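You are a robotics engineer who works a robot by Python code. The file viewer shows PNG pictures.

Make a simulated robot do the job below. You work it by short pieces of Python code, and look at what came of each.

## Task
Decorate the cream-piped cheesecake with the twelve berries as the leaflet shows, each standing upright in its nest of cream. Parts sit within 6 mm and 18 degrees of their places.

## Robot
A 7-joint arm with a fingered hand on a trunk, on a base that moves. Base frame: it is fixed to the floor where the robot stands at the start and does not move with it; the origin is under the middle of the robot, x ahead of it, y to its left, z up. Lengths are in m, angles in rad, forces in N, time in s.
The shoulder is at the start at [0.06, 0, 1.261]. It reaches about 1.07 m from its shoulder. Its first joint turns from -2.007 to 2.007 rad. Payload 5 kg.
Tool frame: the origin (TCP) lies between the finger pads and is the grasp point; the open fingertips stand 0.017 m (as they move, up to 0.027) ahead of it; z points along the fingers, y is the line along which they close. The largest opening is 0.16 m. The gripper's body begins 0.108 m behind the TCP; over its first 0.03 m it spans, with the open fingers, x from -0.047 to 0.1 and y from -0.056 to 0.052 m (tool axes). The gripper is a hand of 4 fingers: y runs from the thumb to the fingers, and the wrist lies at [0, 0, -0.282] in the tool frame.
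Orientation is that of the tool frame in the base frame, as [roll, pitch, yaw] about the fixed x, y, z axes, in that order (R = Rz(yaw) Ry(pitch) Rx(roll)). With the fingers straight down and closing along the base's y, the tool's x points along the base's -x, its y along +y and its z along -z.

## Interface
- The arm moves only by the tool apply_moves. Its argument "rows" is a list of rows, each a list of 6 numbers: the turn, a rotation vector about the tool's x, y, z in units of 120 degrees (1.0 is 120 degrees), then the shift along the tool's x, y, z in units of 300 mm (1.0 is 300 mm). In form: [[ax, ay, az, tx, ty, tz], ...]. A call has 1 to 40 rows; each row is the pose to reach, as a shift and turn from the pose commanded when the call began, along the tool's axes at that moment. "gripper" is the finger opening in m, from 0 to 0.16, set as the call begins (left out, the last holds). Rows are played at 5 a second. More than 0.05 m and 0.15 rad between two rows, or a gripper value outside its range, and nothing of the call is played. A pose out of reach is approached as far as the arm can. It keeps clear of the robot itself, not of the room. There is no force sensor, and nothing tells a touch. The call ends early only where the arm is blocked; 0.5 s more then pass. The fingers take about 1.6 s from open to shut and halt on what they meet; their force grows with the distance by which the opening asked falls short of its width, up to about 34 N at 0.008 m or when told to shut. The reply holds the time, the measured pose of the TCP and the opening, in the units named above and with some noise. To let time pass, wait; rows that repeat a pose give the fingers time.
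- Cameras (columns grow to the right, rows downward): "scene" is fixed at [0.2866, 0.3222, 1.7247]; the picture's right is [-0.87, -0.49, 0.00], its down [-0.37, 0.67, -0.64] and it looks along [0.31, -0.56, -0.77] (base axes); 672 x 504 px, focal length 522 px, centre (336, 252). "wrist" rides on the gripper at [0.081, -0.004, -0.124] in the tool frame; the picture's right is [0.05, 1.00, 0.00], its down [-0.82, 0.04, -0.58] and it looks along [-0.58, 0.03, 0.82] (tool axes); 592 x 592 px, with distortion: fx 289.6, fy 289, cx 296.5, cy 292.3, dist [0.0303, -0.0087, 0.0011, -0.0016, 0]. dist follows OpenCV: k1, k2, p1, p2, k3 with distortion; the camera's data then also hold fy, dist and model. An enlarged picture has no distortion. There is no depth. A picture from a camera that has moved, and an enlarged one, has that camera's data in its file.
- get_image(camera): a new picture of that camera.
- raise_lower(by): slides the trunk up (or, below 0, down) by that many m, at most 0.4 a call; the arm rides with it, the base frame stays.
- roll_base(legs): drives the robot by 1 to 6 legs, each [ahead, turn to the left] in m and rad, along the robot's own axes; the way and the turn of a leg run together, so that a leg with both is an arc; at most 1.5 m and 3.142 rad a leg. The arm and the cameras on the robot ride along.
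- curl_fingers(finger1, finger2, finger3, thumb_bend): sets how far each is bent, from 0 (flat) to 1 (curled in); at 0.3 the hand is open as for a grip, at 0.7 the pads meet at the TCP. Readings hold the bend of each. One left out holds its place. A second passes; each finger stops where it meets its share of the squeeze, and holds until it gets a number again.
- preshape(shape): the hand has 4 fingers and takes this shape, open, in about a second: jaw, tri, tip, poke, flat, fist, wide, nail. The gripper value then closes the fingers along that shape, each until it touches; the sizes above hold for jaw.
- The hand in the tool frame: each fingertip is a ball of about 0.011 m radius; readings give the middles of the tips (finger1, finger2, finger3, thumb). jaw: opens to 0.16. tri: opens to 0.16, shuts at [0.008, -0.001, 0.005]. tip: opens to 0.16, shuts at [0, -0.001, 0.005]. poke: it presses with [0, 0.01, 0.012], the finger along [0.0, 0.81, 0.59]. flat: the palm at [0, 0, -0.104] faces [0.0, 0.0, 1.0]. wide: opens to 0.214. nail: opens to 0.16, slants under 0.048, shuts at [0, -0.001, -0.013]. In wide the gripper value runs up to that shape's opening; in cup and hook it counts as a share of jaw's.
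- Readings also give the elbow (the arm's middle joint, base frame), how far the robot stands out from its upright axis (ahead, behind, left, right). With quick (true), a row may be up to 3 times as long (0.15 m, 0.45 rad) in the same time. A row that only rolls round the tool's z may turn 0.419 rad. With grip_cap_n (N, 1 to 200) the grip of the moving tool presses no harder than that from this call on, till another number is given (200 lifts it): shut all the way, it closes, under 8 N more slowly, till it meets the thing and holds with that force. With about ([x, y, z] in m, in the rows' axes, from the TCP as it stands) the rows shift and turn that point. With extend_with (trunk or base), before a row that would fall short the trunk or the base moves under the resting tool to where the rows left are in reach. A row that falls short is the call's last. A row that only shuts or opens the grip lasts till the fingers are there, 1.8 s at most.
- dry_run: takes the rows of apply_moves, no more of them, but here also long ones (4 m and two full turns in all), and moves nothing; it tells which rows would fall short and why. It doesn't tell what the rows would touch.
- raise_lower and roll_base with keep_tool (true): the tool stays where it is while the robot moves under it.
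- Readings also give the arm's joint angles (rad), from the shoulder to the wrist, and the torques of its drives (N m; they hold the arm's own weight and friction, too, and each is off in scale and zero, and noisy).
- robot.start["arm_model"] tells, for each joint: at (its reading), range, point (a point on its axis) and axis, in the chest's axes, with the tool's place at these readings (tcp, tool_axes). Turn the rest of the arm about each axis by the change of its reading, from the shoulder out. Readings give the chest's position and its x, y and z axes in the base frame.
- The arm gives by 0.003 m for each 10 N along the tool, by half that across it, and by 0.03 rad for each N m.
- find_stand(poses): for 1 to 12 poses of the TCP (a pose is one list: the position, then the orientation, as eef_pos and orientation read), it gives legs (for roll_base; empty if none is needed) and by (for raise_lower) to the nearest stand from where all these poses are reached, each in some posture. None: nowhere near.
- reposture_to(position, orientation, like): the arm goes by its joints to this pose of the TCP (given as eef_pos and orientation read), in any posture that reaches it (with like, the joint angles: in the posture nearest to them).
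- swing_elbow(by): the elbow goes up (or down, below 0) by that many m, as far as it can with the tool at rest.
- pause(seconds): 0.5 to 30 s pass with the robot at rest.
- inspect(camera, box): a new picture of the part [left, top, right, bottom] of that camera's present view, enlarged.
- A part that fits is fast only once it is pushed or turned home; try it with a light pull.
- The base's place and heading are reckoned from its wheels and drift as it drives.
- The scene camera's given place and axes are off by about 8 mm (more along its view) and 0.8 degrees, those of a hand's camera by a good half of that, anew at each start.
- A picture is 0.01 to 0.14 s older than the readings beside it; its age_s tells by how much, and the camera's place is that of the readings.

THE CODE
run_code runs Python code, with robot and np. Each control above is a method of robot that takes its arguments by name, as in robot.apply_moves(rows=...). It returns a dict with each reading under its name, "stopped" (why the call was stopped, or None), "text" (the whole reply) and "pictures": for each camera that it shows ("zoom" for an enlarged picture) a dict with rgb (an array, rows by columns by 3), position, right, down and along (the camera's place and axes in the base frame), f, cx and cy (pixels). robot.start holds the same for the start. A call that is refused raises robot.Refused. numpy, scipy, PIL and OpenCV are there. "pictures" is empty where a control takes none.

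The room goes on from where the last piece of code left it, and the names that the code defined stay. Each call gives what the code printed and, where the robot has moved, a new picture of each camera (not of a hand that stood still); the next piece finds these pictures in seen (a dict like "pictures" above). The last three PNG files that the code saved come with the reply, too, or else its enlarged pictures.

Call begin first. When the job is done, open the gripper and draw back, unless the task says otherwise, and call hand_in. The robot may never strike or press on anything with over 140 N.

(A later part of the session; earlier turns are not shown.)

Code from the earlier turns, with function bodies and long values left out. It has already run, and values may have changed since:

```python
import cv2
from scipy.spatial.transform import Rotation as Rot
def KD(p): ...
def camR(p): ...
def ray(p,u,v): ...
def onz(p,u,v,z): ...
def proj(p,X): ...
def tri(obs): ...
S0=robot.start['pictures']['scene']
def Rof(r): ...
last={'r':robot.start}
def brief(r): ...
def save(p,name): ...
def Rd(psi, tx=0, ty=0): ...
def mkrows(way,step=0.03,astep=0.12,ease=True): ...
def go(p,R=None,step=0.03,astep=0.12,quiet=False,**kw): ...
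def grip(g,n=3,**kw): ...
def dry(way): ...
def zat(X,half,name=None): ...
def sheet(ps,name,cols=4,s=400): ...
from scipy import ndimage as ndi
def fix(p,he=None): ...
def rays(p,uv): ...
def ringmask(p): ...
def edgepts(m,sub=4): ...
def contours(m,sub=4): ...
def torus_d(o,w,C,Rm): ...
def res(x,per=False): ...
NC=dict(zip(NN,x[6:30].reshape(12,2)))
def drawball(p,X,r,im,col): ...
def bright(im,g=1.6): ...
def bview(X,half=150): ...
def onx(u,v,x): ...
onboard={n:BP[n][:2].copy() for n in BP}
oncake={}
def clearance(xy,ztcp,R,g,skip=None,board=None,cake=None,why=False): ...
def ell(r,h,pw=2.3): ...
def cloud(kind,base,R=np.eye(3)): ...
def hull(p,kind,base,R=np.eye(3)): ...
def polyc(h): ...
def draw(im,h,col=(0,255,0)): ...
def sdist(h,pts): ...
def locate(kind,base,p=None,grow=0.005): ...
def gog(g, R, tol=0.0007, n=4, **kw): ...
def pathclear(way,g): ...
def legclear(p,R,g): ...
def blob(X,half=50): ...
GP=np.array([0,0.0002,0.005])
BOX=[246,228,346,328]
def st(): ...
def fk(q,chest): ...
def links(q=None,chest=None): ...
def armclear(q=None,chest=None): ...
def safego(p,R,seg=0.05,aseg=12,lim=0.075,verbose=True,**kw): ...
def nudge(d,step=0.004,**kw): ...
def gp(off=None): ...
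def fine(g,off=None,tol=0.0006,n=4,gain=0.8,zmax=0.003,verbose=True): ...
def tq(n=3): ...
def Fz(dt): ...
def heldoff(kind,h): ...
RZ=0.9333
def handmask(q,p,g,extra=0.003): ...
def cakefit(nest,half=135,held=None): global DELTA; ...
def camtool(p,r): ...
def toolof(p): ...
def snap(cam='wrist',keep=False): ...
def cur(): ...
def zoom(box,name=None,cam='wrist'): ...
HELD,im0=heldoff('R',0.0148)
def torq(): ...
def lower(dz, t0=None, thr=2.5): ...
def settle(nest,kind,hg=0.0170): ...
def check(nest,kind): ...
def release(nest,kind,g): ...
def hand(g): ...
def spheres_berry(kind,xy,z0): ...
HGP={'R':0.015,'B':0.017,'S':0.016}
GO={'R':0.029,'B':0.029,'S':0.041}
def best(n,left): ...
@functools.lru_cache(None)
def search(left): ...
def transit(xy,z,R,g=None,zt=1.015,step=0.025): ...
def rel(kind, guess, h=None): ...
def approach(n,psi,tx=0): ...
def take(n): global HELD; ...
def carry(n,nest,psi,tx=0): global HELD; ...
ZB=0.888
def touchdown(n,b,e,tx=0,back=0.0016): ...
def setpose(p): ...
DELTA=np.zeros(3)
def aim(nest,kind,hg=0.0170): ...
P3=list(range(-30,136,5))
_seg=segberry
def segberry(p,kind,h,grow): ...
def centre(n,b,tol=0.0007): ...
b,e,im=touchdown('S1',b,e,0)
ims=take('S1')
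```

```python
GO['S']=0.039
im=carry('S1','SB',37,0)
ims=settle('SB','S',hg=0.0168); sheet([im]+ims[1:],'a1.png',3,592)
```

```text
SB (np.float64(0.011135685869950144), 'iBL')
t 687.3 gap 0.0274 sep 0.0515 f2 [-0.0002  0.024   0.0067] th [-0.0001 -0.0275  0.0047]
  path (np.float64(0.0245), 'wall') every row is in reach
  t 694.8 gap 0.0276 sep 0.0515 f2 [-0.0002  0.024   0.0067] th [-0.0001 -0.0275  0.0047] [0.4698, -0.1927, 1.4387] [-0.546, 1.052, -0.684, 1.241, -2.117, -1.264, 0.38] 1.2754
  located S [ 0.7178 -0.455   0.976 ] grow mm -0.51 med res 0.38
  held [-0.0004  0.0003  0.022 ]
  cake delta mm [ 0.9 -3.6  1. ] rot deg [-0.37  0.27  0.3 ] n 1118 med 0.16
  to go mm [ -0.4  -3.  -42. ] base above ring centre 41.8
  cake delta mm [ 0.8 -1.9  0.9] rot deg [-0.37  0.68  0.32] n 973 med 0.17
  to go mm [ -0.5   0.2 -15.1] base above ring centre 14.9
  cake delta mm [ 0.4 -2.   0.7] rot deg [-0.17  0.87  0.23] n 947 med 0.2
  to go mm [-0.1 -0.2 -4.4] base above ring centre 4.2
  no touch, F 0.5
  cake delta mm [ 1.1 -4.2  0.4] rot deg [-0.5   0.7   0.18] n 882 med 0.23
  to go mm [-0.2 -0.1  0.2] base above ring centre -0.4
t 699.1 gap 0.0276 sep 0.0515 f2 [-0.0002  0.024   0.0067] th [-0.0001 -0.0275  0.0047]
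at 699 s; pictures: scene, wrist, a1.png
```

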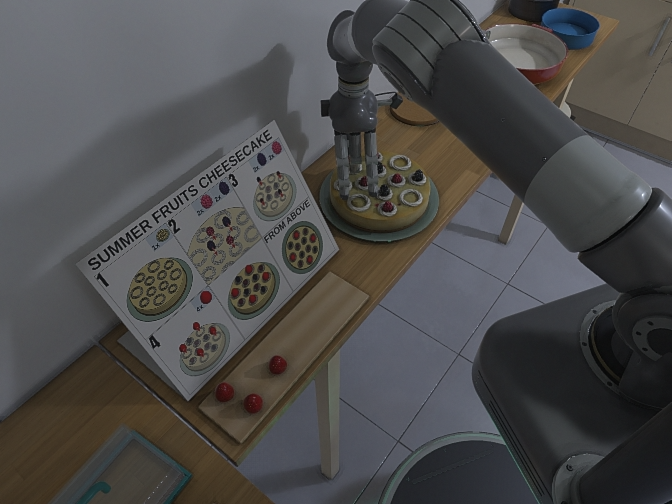

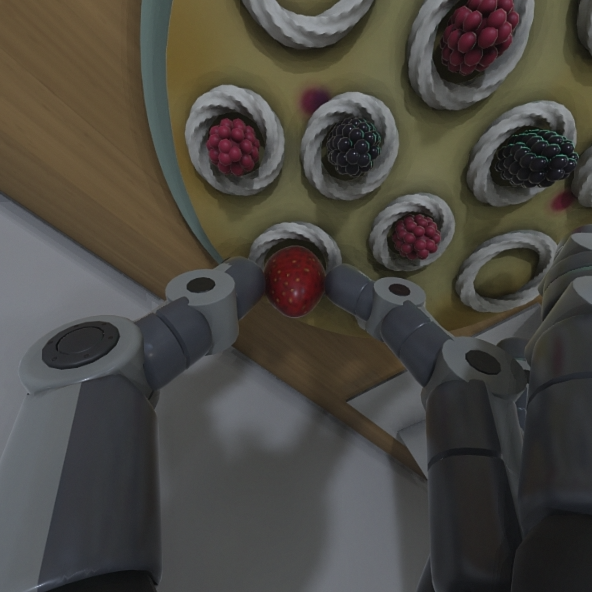

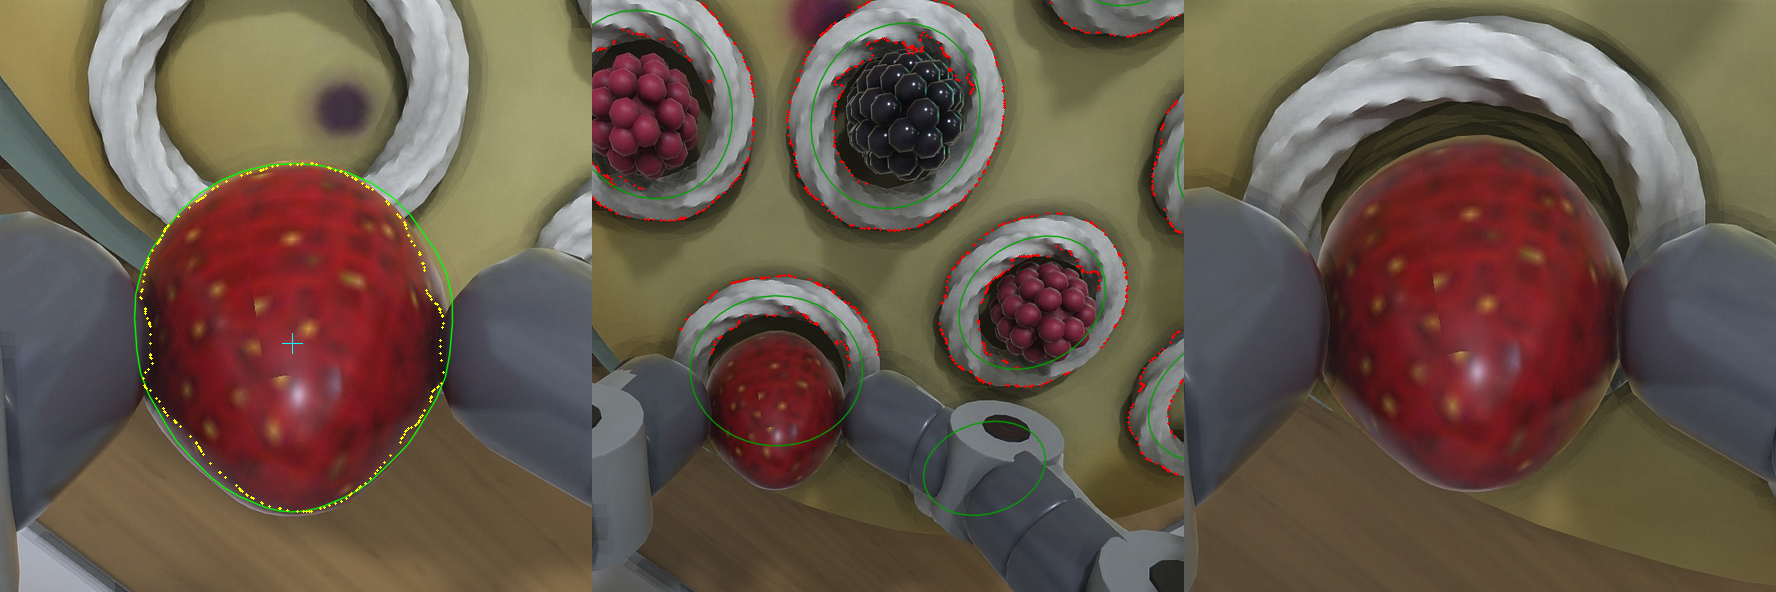

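```python
ims=release('SB','S',0.039); GO['S']=0.042
b,e,ims2=approach('S2',35,0); sheet([ims[0],ims[2],ims2[2]],'a1.png',3,592)
z=zoom([325,135,435,225],'a2.png',cam='scene')
```

```text
t 701.0 gap 0.0379 sep 0.0615 f2 [-0.0001  0.0292  0.0067] th [ 0.0002 -0.0323  0.0041]
  cake delta mm [ 1.  -3.1  0.6] rot deg [-0.24  0.59  0.2 ] n 1036 med 0.17
  located S [ 0.7192 -0.4568  0.9296] grow mm -0.42 med res 0.38
  SB offset from nest centre mm [1.7 0.6]
S2 (np.float64(0.018200537264643456), 'S3')
  path (np.float64(0.0229), 'wall') every row is in reach
  t 711.8 gap 0.0414 sep 0.0667 f2 [-0.0004  0.0325  0.0071] th [-0.0003 -0.0342  0.0045] [0.3398, 0.0845, 1.5337] [-1.543, 0.763, -0.681, 2.005, -2.157, -0.759, 0.799] 1.2759
  located S [0.5974 0.0228 0.888 ] grow mm -0.18 med res 0.17
  berry - pinch mm [ -0.3  -1.7 -65.7]
  located S [0.5975 0.0216 0.888 ] grow mm -0.34 med res 0.17
  berry - pinch mm [ -0.6  -0.6 -40.3]
  located S [0.5967 0.0225 0.888 ] grow mm -0.33 med res 0.29
  berry - pinch mm [  0.2  -0.6 -22.2]
t 714.4 gap 0.0414 sep 0.0667 f2 [-0.0004  0.0325  0.0071] th [-0.0003 -0.0342  0.0045]
at 714 s; pictures: scene, wrist, a1.png, a2.png
```

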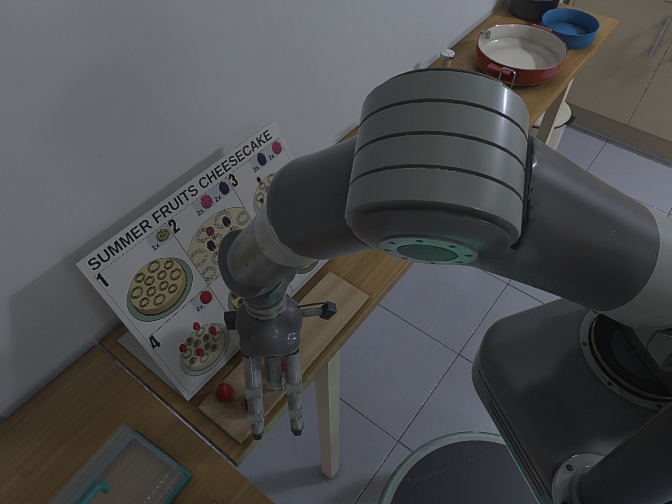

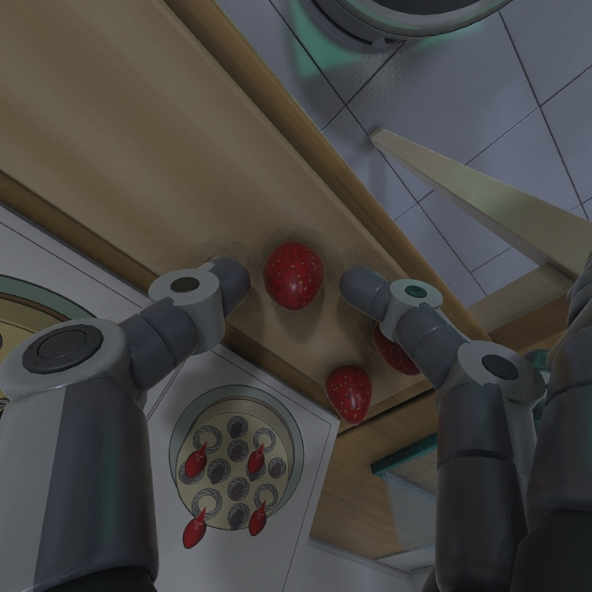

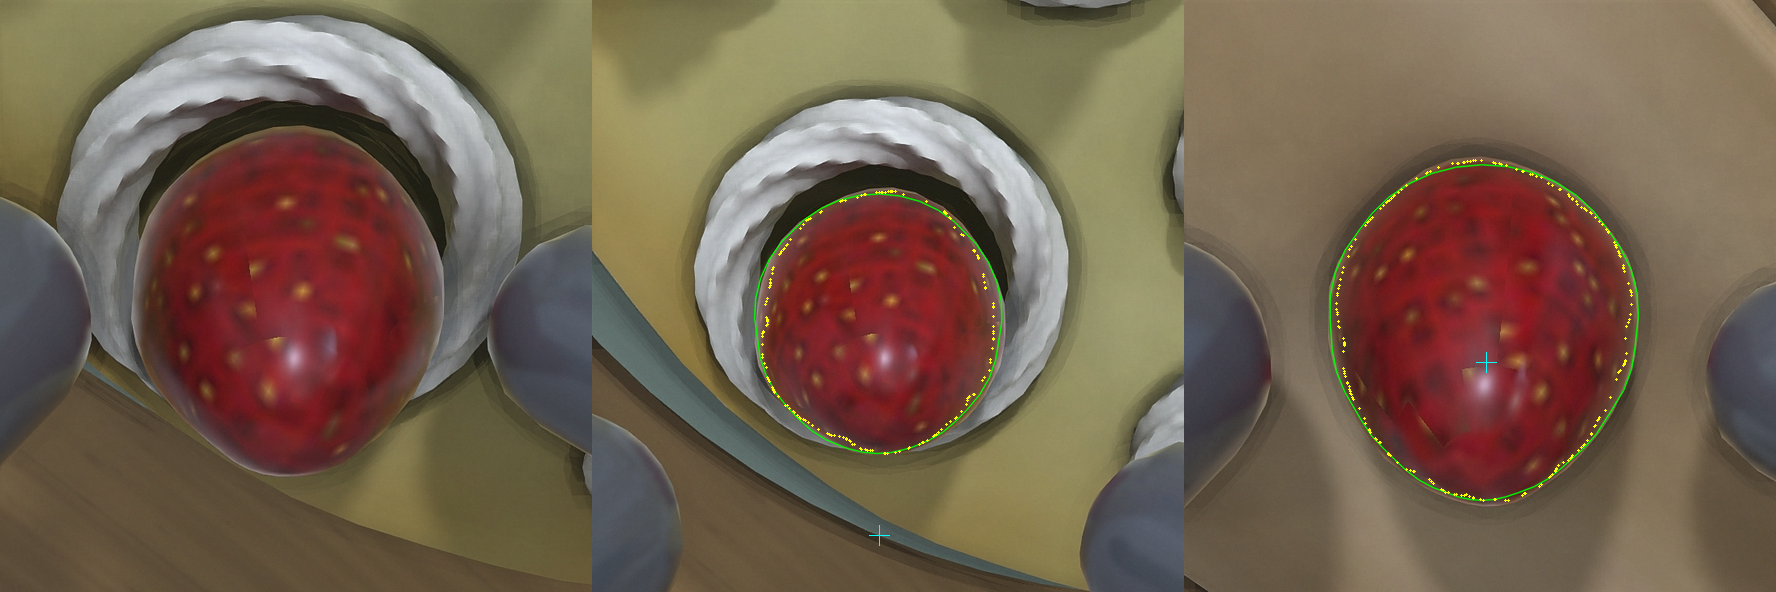

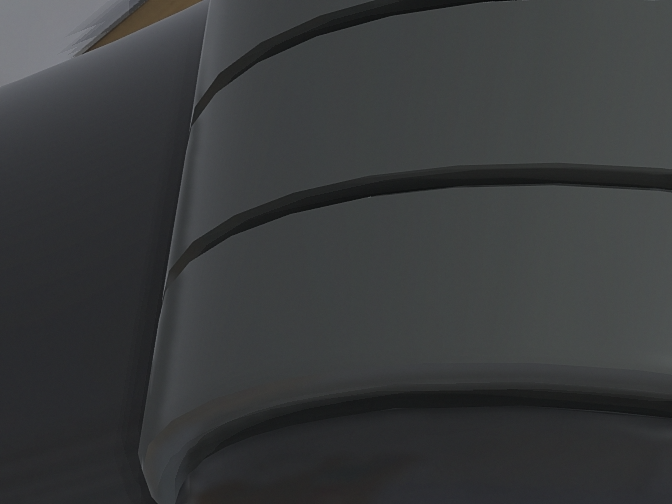

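```python
b,e,im=touchdown('S2',b,e,0)
assert np.linalg.norm(e[:2])<0.0013
ims=take('S2'); sheet([im]+ims,'a1.png',3,400)
```

```text
touch after 7.7 mm, F 5.8
  nominal height at touch 13.4 expected 13.8 read z 0.9020946028272593
  F -1.1
  located S [0.5962 0.0223 0.8868] grow mm -0.09 med res 0.27
  berry - pinch mm [  1.5   1.1 -17.3]
  located S [0.5971 0.0224 0.888 ] grow mm -0.24 med res 0.27
  berry - pinch mm [ -0.4  -0.2 -17.3]
t 721.5 gap 0.0282 sep 0.0522 f2 [0.0005 0.0239 0.0063] th [-0.0004 -0.0283  0.0036]
t 722.7 gap 0.0282 sep 0.0522 f2 [0.0005 0.0239 0.0063] th [-0.0004 -0.0283  0.0036]
t 726.7 gap 0.0282 sep 0.0522 f2 [0.0005 0.0239 0.0063] th [-0.0004 -0.0283  0.0036]
  located S [0.5972 0.0209 0.8922] grow mm -0.2 med res 0.27
  held [-0.0009 -0.0002  0.022 ]
at 727 s; pictures: scene, wrist, a1.png
```

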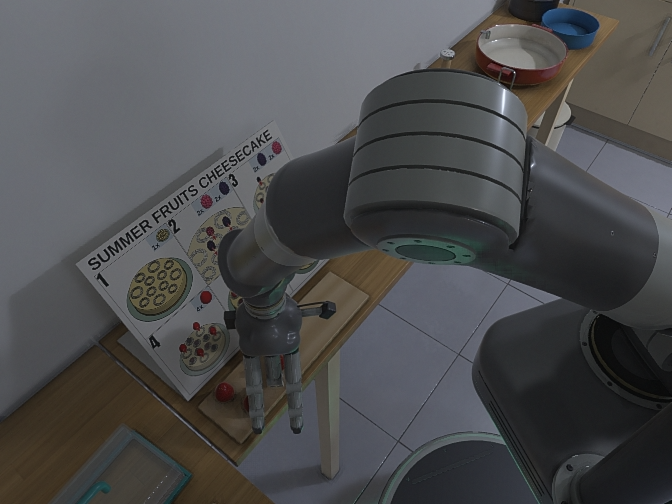

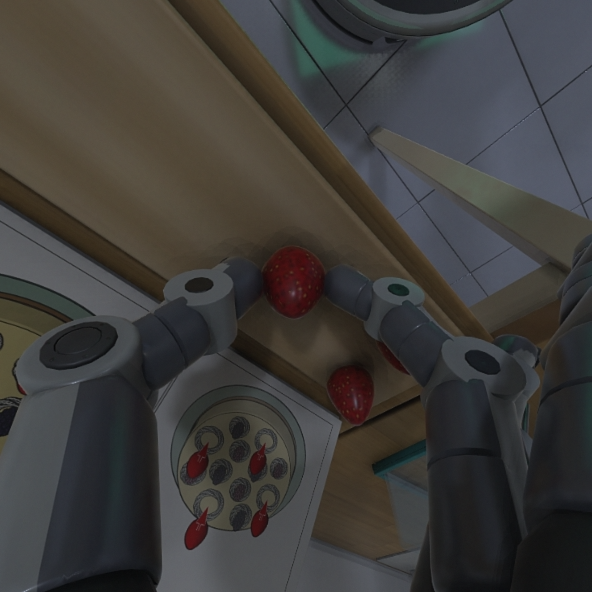

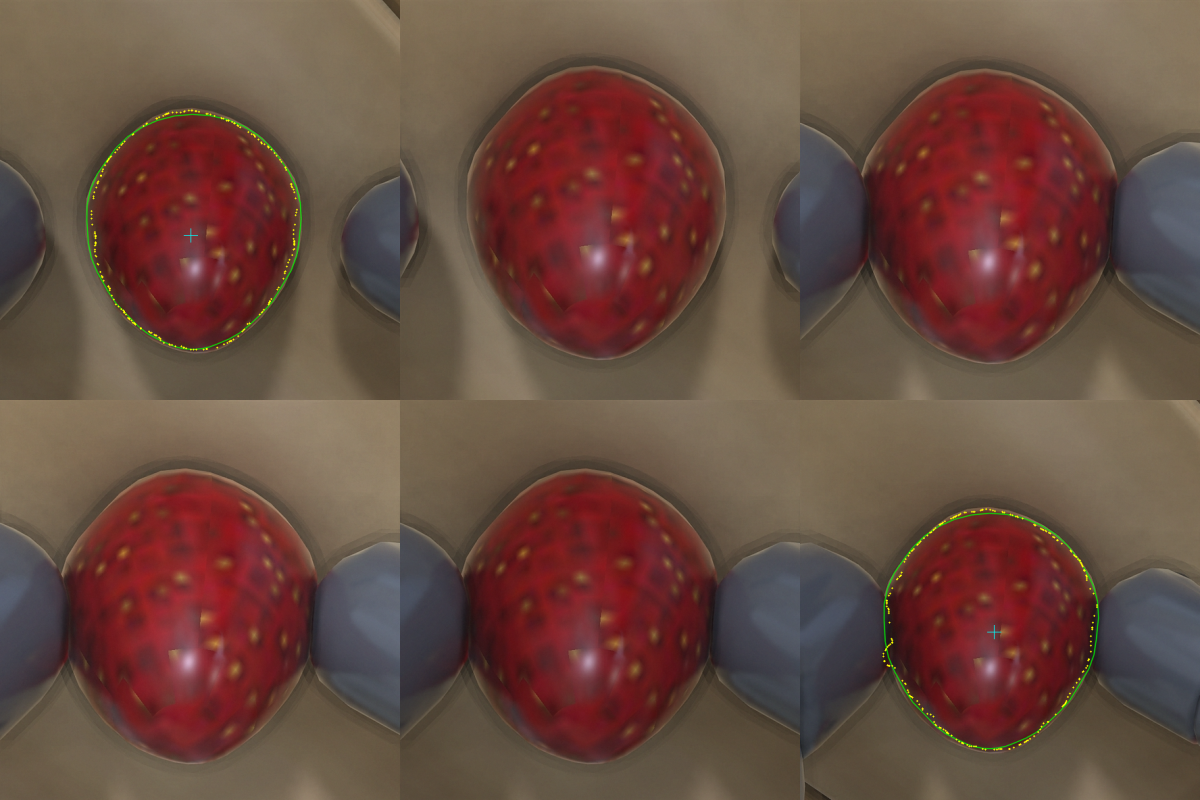

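```python
def aim(nest,kind,hg=0.0170):
    im=cakefit(nest,held=kind); p,q,Rr,tgt=cakefit.last
    assert np.abs(DELTA).max()<0.006 and Rot.from_matrix(Rr).magnitude()<0.025
    B=p['tp']+p['tR']@HELD; G=p['tp']+p['tR']@GP; T=tgt+DELTA
    e=np.r_[(T-B)[:2],T[2]+hg-G[2]]
    print('  to go mm',np.round(e*1000,1),'base above ring centre',round((B[2]-T[2])*1000,1)); return e,im
GO['S']=0.039; DELTA=np.array([0.001,-0.0015,0.0007])
im=carry('S2','SL',40,0)
ims=settle('SL','S',hg=0.0168); sheet([im]+ims[1:],'a1.png',3,592)
```

```text
SL (np.float64(0.011021170170061845), 'iBL')
t 728.3 gap 0.0282 sep 0.0522 f2 [0.0005 0.0239 0.0063] th [-0.0004 -0.0283  0.0036]
  path (np.float64(0.0417), 'S3') every row is in reach
  t 736.2 gap 0.0283 sep 0.0504 f2 [0.0005 0.0239 0.0063] th [-0.0001 -0.0265  0.0034] [0.4392, -0.1266, 1.5099] [-0.752, 0.85, -0.716, 1.696, -2.166, -1.021, 0.178] 1.2764
  located S [ 0.6449 -0.3663  0.9753] grow mm -0.36 med res 0.34
  held [-0.0007 -0.0002  0.022 ]
  cake delta mm [ 1.5 -1.3  0.4] rot deg [-0.56 -0.04  0.12] n 1032 med 0.15
  to go mm [  3.2  -0.3 -41.8] base above ring centre 41.6
  cake delta mm [ 2.4 -3.  -1.1] rot deg [-0.61 -0.12  0.16] n 863 med 0.16
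  to go mm [  0.5   0.2 -14.4] base above ring centre 14.2
  cake delta mm [ 1.7 -1.4  0.4] rot deg [-0.46  0.07  0.09] n 838 med 0.16
  to go mm [-0.8  0.3 -5.9] base above ring centre 5.7
  cake delta mm [ 2.1 -2.   0.6] rot deg [-0.45 -0.06  0.12] n 879 med 0.18
  to go mm [-0.2 -0.8 -4.7] base above ring centre 4.5
  no touch, F 0.1
  cake delta mm [ 2.6 -1.5  1.9] rot deg [-0.49 -0.03  0.17] n 837 med 0.17
  to go mm [ 0.3 -0.  -0.3] base above ring centre 0.1
t 741.5 gap 0.0283 sep 0.0504 f2 [0.0005 0.0239 0.0063] th [-0.0001 -0.0265  0.0034]
at 742 s; pictures: scene, wrist, a1.png
```

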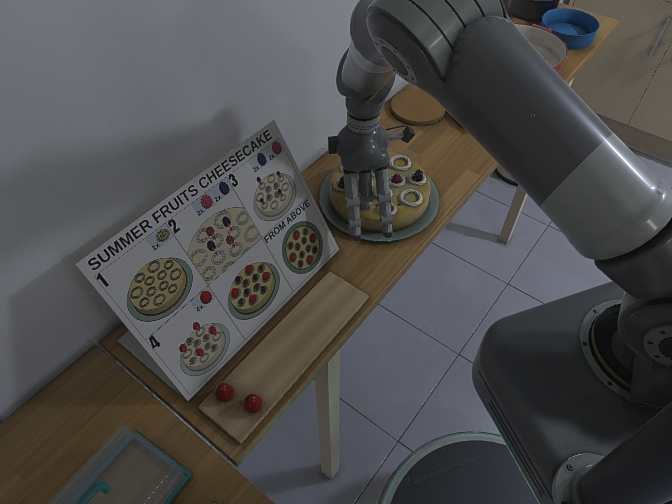

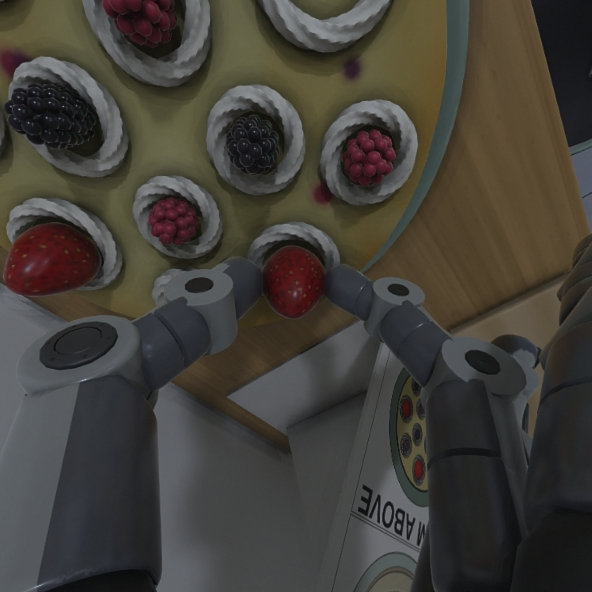

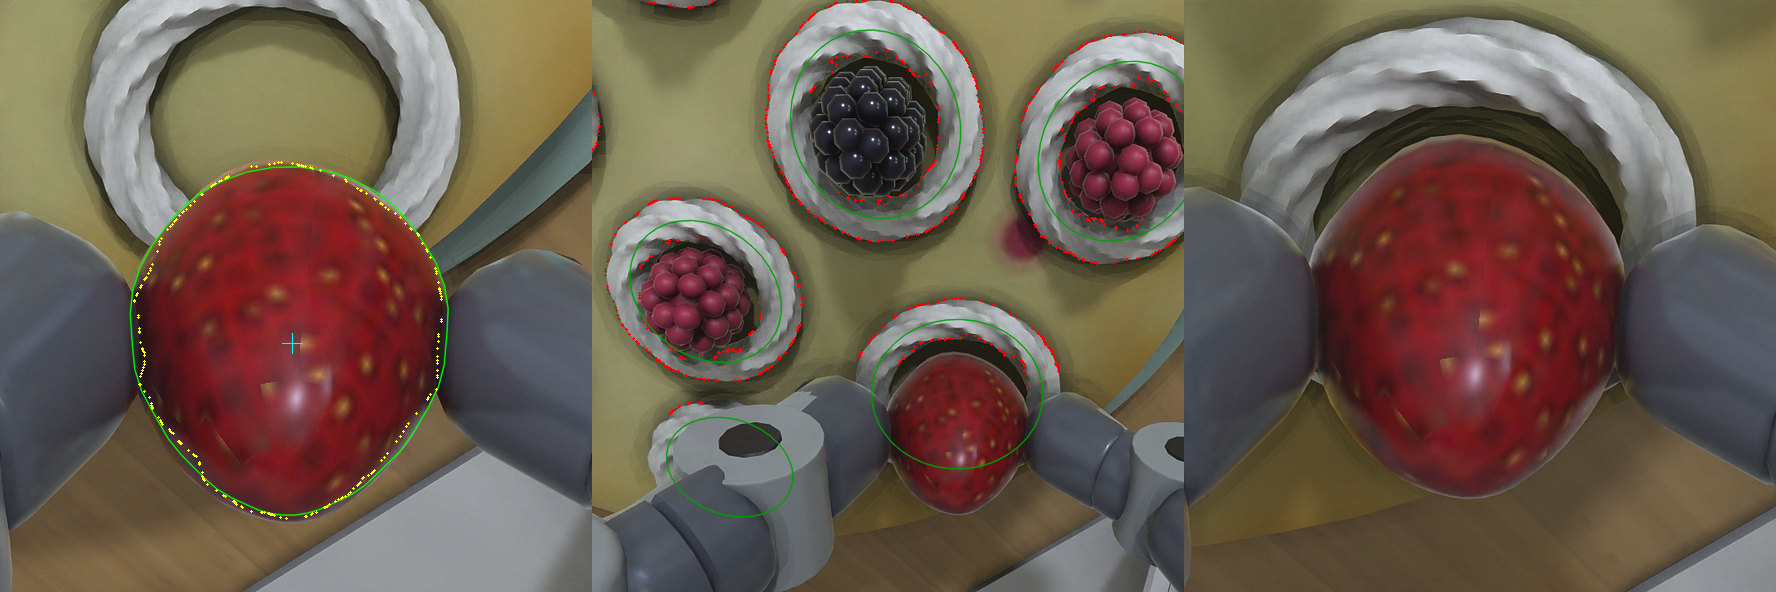

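```python
ims=release('SL','S',0.039); GO['S']=0.042
b,e,ims2=approach('S3',35,0); sheet([ims[0],ims[2],ims2[2]],'a1.png',3,592)
```

```text
t 743.1 gap 0.0382 sep 0.0632 f2 [-0.0005  0.0311  0.0072] th [-0.0003 -0.0321  0.0045]
  cake delta mm [ 3.  -1.8  0. ] rot deg [-0.35 -0.15  0.22] n 971 med 0.16
  located S [ 0.649  -0.3668  0.929 ] grow mm -0.58 med res 0.43
  SL offset from nest centre mm [-0.5  0.2]
S3 (np.float64(0.020910016250383197), 'S4')
  path (np.float64(0.0258), 'SL') every row is in reach
  t 752.3 gap 0.0410 sep 0.0650 f2 [0.0007 0.0308 0.0073] th [-0.0007 -0.0342  0.0039] [0.3229, 0.1125, 1.5276] [-1.658, 0.789, -0.665, 1.934, -2.164, -0.798, 0.983] 1.276
  located S [0.593  0.1007 0.888 ] grow mm -0.13 med res 0.37
  berry - pinch mm [ -1.1  -0.  -65.7]
  located S [0.5924 0.0996 0.888 ] grow mm -0.25 med res 0.48
  berry - pinch mm [ -0.6  -1.3 -41.6]
  located S [0.5945 0.1007 0.888 ] grow mm 0.06 med res 0.45
  berry - pinch mm [  1.    0.3 -24.7]
t 754.8 gap 0.0410 sep 0.0650 f2 [0.0007 0.0308 0.0073] th [-0.0007 -0.0342  0.0039]
at 755 s; pictures: scene, wrist, a1.png
```

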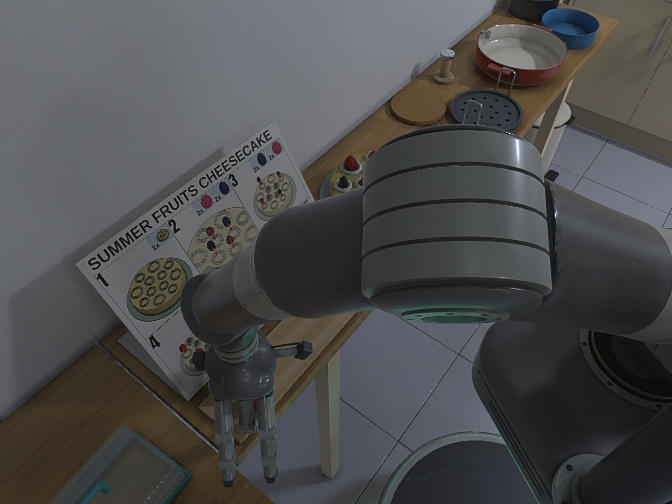

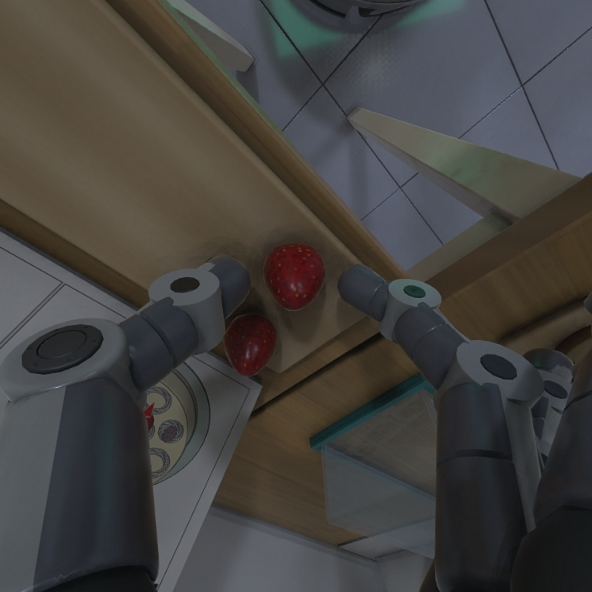

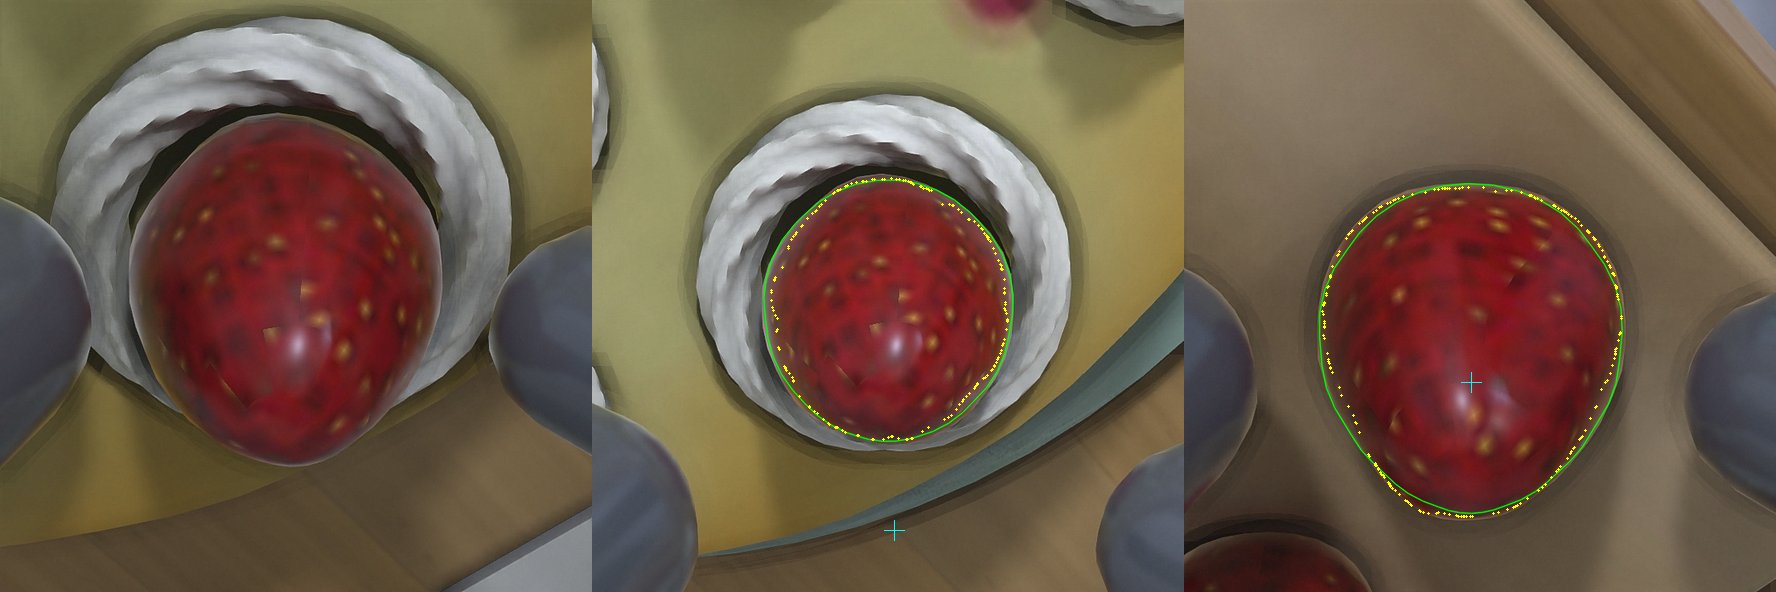

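```python
b,e,im=touchdown('S3',b,e,0)
assert np.linalg.norm(e[:2])<0.0013
ims=take('S3'); sheet([im]+ims,'a1.png',3,400)
w=fix(snap()); save(w,'a2.png')
for z_ in (0.88,0.90,0.95): print(z_,onz(S0,192,474,z_),onz(S0,124,426,z_))
```

```text
touch after 9.1 mm, F 5.8
  nominal height at touch 14.6 expected 13.8 read z 0.9032579225458821
  F -0.9
  located S [0.5921 0.0992 0.8869] grow mm 0.1 med res 0.45
  berry - pinch mm [  1.    1.  -17.3]
  located S [0.5927 0.0993 0.8874] grow mm -0.0 med res 0.47
  berry - pinch mm [ -0.3   0.1 -17.3]
t 762.2 gap 0.0292 sep 0.0521 f2 [-0.0004  0.0245  0.0056] th [-0.0003 -0.0276  0.0044]
t 763.2 gap 0.0292 sep 0.0521 f2 [-0.0004  0.0245  0.0056] th [-0.0003 -0.0276  0.0044]
t 767.2 gap 0.0292 sep 0.0521 f2 [-0.0004  0.0245  0.0056] th [-0.0003 -0.0276  0.0044]
  located S [0.5941 0.0989 0.8929] grow mm 0.05 med res 0.39
  held [-0.001   0.0003  0.022 ]
0.88 [0.6044 0.2106 0.88  ] [0.7508 0.205  0.88  ]
0.9 [0.5969 0.2132 0.9   ] [0.7398 0.2078 0.9   ]
0.95 [0.5781 0.2198 0.95  ] [0.7124 0.2147 0.95  ]
at 767 s; pictures: scene, wrist, a1.png, a2.png
```

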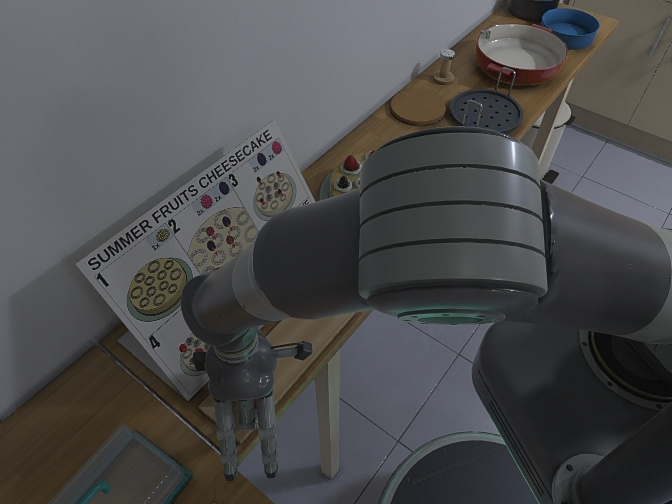

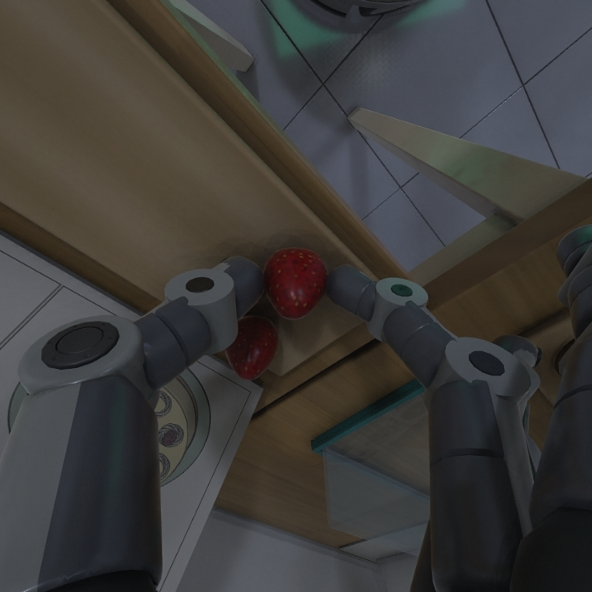

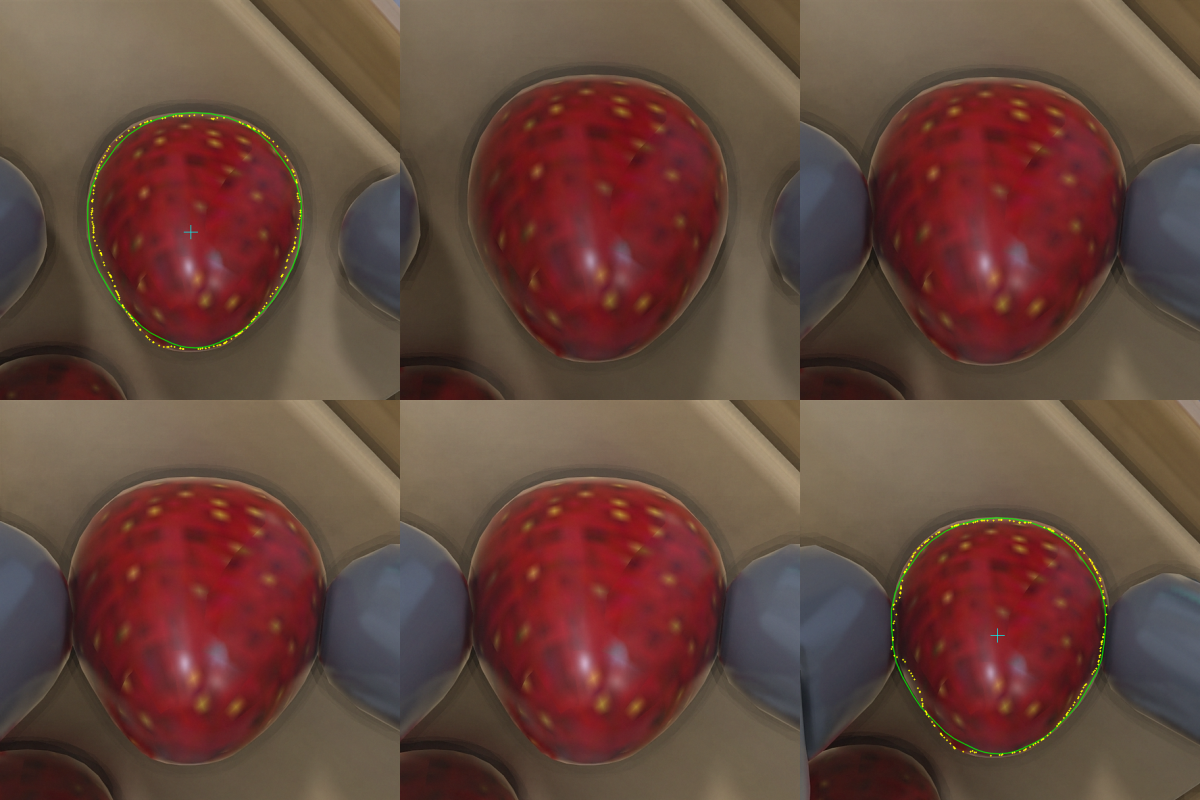

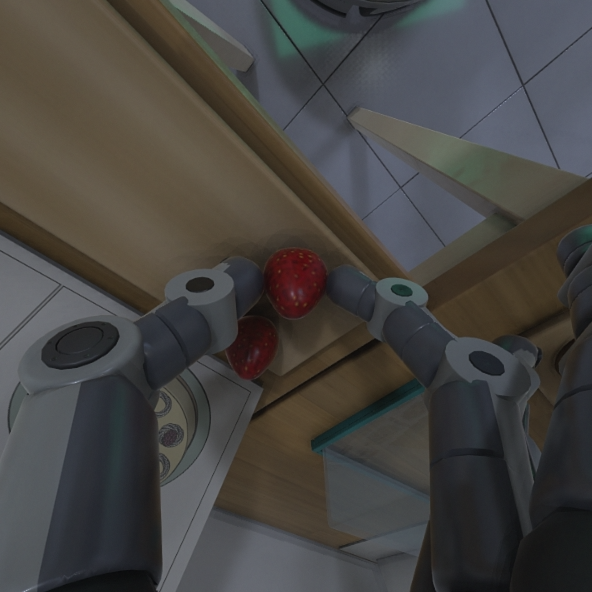

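```python
print('box',onz(w,312,442,0.885),onz(w,418,380,0.885))
GO['S']=0.039; DELTA=np.array([0.0,-0.001,0.0007])
im=carry('S3','SR',39,0)
ims=settle('SR','S',hg=0.0168); sheet([im]+ims[1:],'a1.png',3,592)
def boxclear(xy,z,R,g):
    P,r=hand(g); W=np.r_[xy,z]+P@R.T; D=np.c_[0.595-W[:,0],0.225-W[:,1],W[:,2]-1.0]; return round(1000*float((np.linalg.norm(np.maximum(D,0),axis=1)-r).min()))
for tx in (0,3): print([(p,round(1000*float(clearance(onboard['S4'],ZB+0.02,Rd(p,tx),0.041,'S4'))),boxclear(onboard['S4'],ZB+0.02,Rd(p,tx),0.041)) for p in (35,40,45,50,55,60,110,120,130,140,150)])
```

```text
box [0.7328 0.2315 0.885 ] [0.6155 0.236  0.885 ]
SR (np.float64(0.010996477432398294), 'iFR')
t 768.5 gap 0.0292 sep 0.0521 f2 [-0.0004  0.0245  0.0056] th [-0.0003 -0.0276  0.0044]
  path (np.float64(0.0347), 'S4') every row is in reach
  t 778.5 gap 0.0291 sep 0.0521 f2 [-0.0004  0.0245  0.0056] th [-0.0003 -0.0276  0.0044] [0.4474, -0.2327, 1.4655] [-0.431, 0.988, -0.698, 1.393, -2.126, -1.192, 0.099] 1.2751
  located S [ 0.6279 -0.5242  0.9765] grow mm -0.43 med res 0.43
  held [-0.0006  0.0006  0.022 ]
  cake delta mm [-0.8 -1.6  2.2] rot deg [-0.48  0.23  0.09] n 702 med 0.19
  to go mm [ -1.   -2.  -41.2] base above ring centre 41.0
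  cake delta mm [-0.5 -1.4  0.8] rot deg [-0.41  0.37  0.09] n 764 med 0.2
  to go mm [  1.    1.2 -13.3] base above ring centre 13.1
  cake delta mm [-0.7 -0.5  0.7] rot deg [-0.41  0.29  0.14] n 718 med 0.21
  to go mm [-0.1  0.  -6.2] base above ring centre 6.0
  no touch, F 0.1
  cake delta mm [-0.  -1.7  1.2] rot deg [-0.44  0.24  0.26] n 735 med 0.33
  to go mm [-0.1  0.  -0.3] base above ring centre 0.1
t 784.0 gap 0.0291 sep 0.0521 f2 [-0.0004  0.0245  0.0056] th [-0.0003 -0.0276  0.0044]
[(35, 16, -13), (40, 12, -6), (45, 9, 3), (50, 6, 14), (55, 3, 23), (60, 1, 31), (110, 5, 59), (120, 10, 61), (130, 17, 51), (140, 18, 43), (150, 12, 36)]
[(35, 17, -13), (40, 15, -6), (45, 13, 3), (50, 10, 13), (55, 7, 23), (60, 5, 31), (110, 9, 60), (120, 14, 62), (130, 18, 53), (140, 21, 45), (150, 14, 39)]
at 784 s; pictures: scene, wrist, a1.png
```

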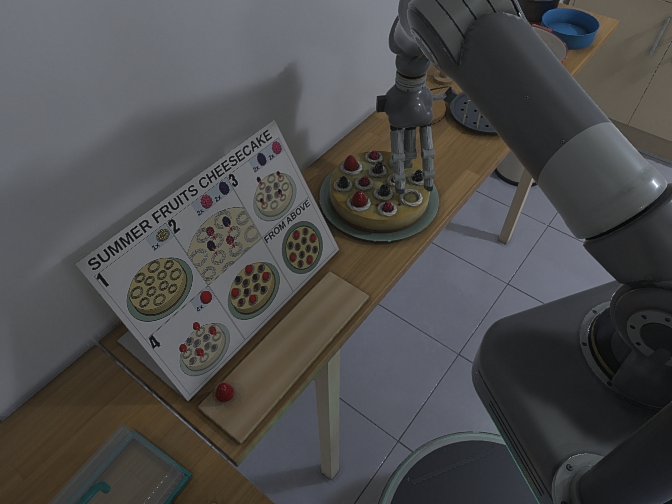

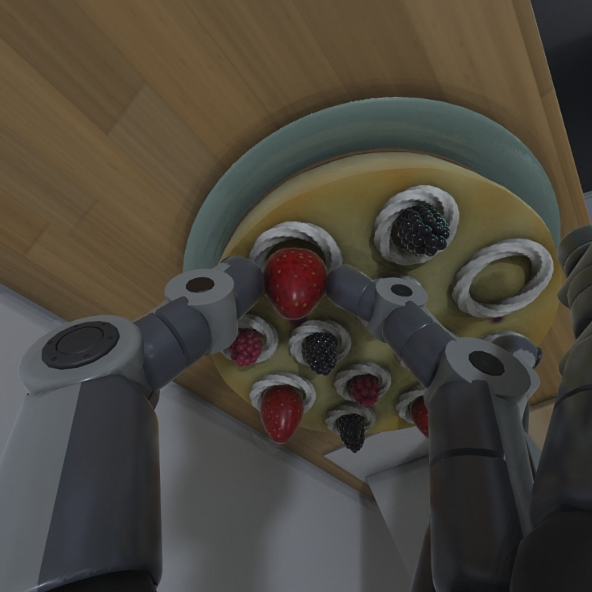

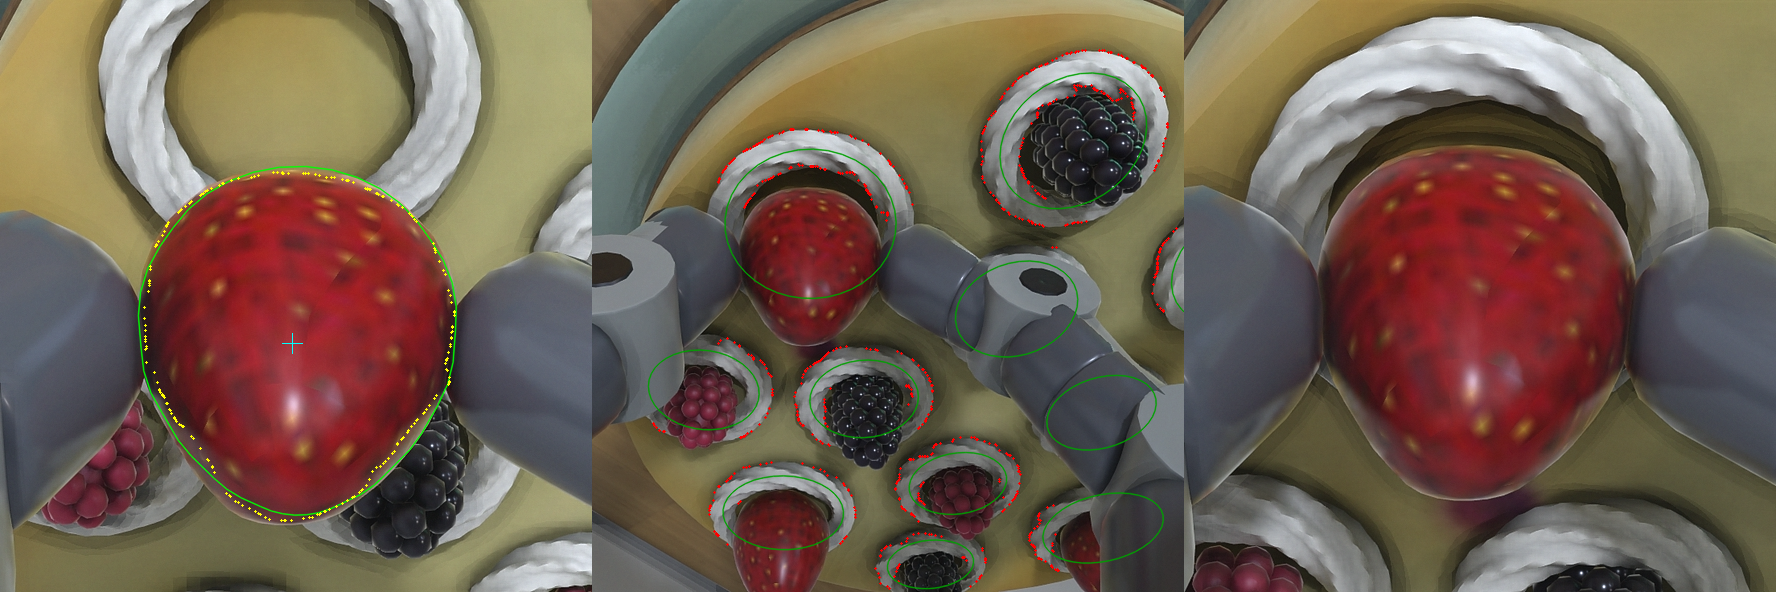

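```python
ims=release('SR','S',0.039); GO['S']=0.042
b,e,ims2=approach('S4',135,0); sheet([ims[0],ims[2],ims2[2]],'a1.png',3,592)
```

```text
t 785.6 gap 0.0377 sep 0.0627 f2 [0.0004 0.03   0.0058] th [ 0.0001 -0.0327  0.0044]
  cake delta mm [ 0.4 -1.6  1.3] rot deg [-0.46  0.26  0.11] n 711 med 0.18
  located S [ 0.6271 -0.5263  0.9303] grow mm -0.85 med res 0.29
  SR offset from nest centre mm [-1.  -0.1]
S4 (np.float64(0.019423410437128544), 'leaf')
  path (np.float64(0.0277), 'SR') every row is in reach
  t 797.4 gap 0.0405 sep 0.0649 f2 [-0.0002  0.0322  0.0053] th [ 0.0001 -0.0327  0.0044] [0.371, 0.0692, 1.523] [-1.414, 0.798, -0.41, 1.758, -2.459, -0.798, -0.529] 1.276
  located S [0.6442 0.1075 0.888 ] grow mm -0.18 med res 0.17
  berry - pinch mm [  3.4  -1.5 -63.3]
  located S [0.6453 0.1083 0.888 ] grow mm -0.25 med res 0.24
  berry - pinch mm [ -1.8  -1.3 -42.5]
  located S [0.6443 0.1099 0.888 ] grow mm -0.24 med res 0.32
  berry - pinch mm [  1.5   1.6 -22.3]
t 800.2 gap 0.0405 sep 0.0649 f2 [-0.0002  0.0322  0.0053] th [ 0.0001 -0.0327  0.0044]
at 800 s; pictures: scene, wrist, a1.png
```

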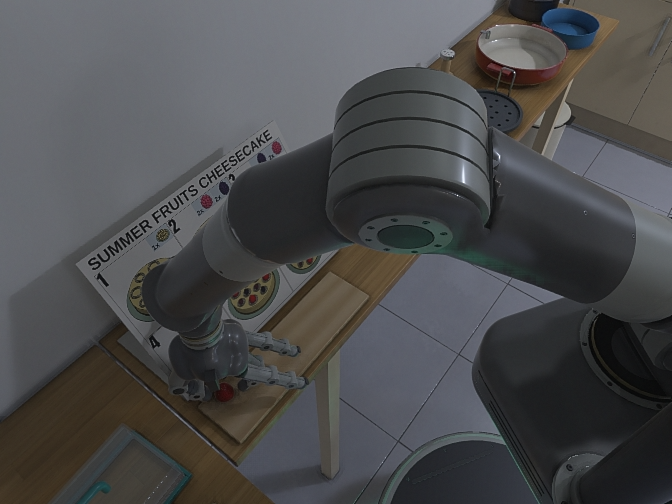

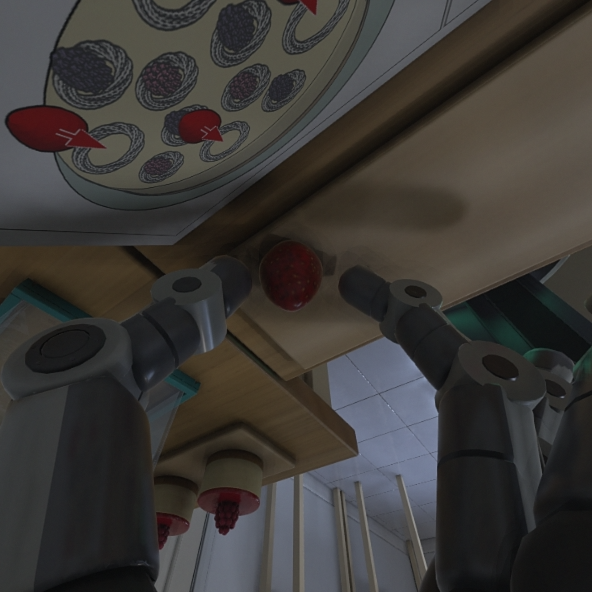

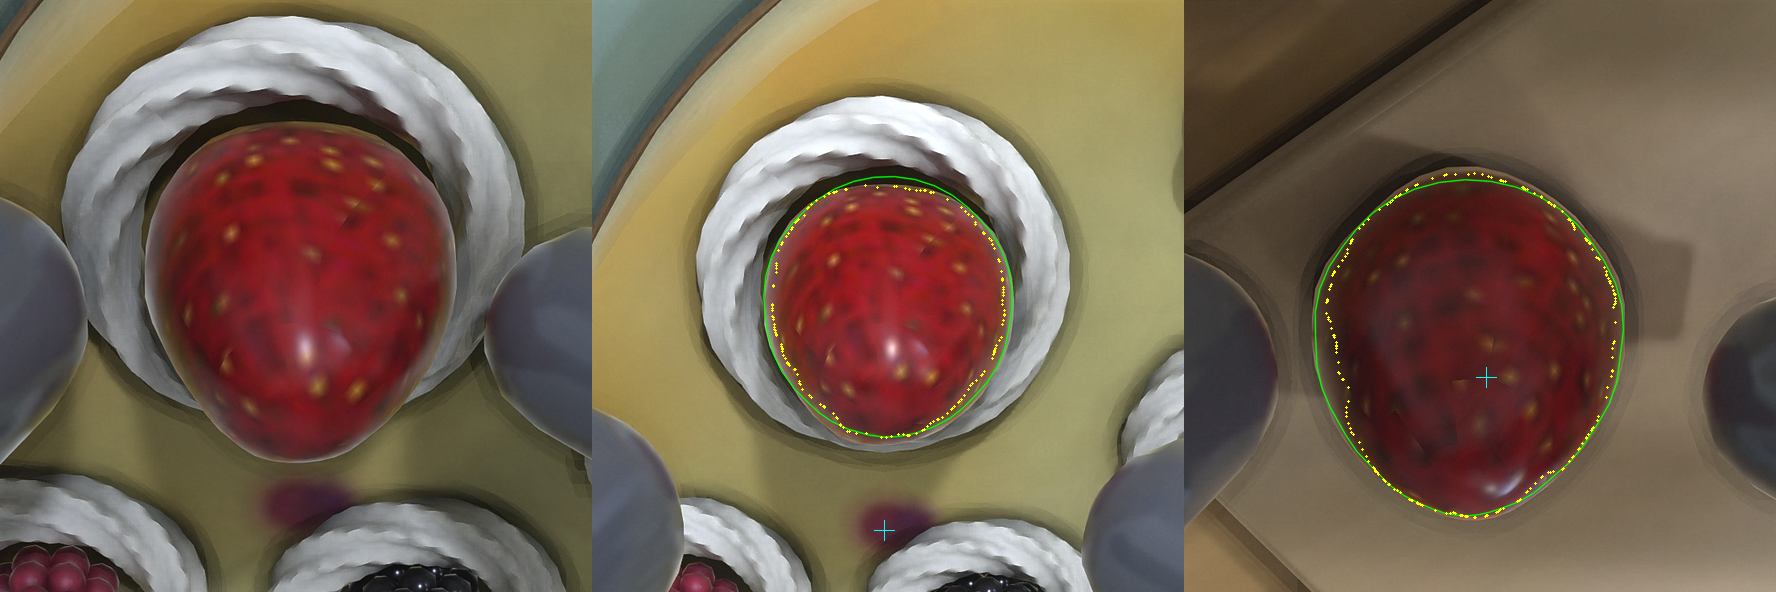

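```python
e[:2]*=0.7
b,e,im=touchdown('S4',b,e,0)
assert np.linalg.norm(e[:2])<0.0013
ims=take('S4'); sheet([im]+ims,'a1.png',3,400)
print([(p,round(1000*float(clearance(NC['SF'],RZ+0.022,Rd(p),0.039,'SF')),1)) for p in (33,36,39,78,81,84,130,135,140)])
```

```text
touch after 6.9 mm, F 3.8
  nominal height at touch 14.4 expected 13.8 read z 0.9022874408989368
  F 0.1
  located S [0.6448 0.1082 0.8869] grow mm -0.13 med res 0.34
  berry - pinch mm [  0.1   0.  -17.3]
t 806.4 gap 0.0276 sep 0.0527 f2 [0.0002 0.0251 0.0062] th [ 0.0003 -0.0276  0.0034]
t 807.4 gap 0.0276 sep 0.0527 f2 [0.0002 0.0251 0.0062] th [ 0.0003 -0.0276  0.0034]
t 811.4 gap 0.0276 sep 0.0527 f2 [0.0002 0.0251 0.0062] th [ 0.0003 -0.0276  0.0034]
  located S [0.6439 0.1087 0.8928] grow mm -0.16 med res 0.32
  held [-0.0008  0.0012  0.022 ]
[(33, 9.6), (36, 10.9), (39, 9.9), (78, 10.1), (81, 11.2), (84, 9.7), (130, 8.5), (135, 10.8), (140, 10.0)]
at 811 s; pictures: scene, wrist, a1.png
```

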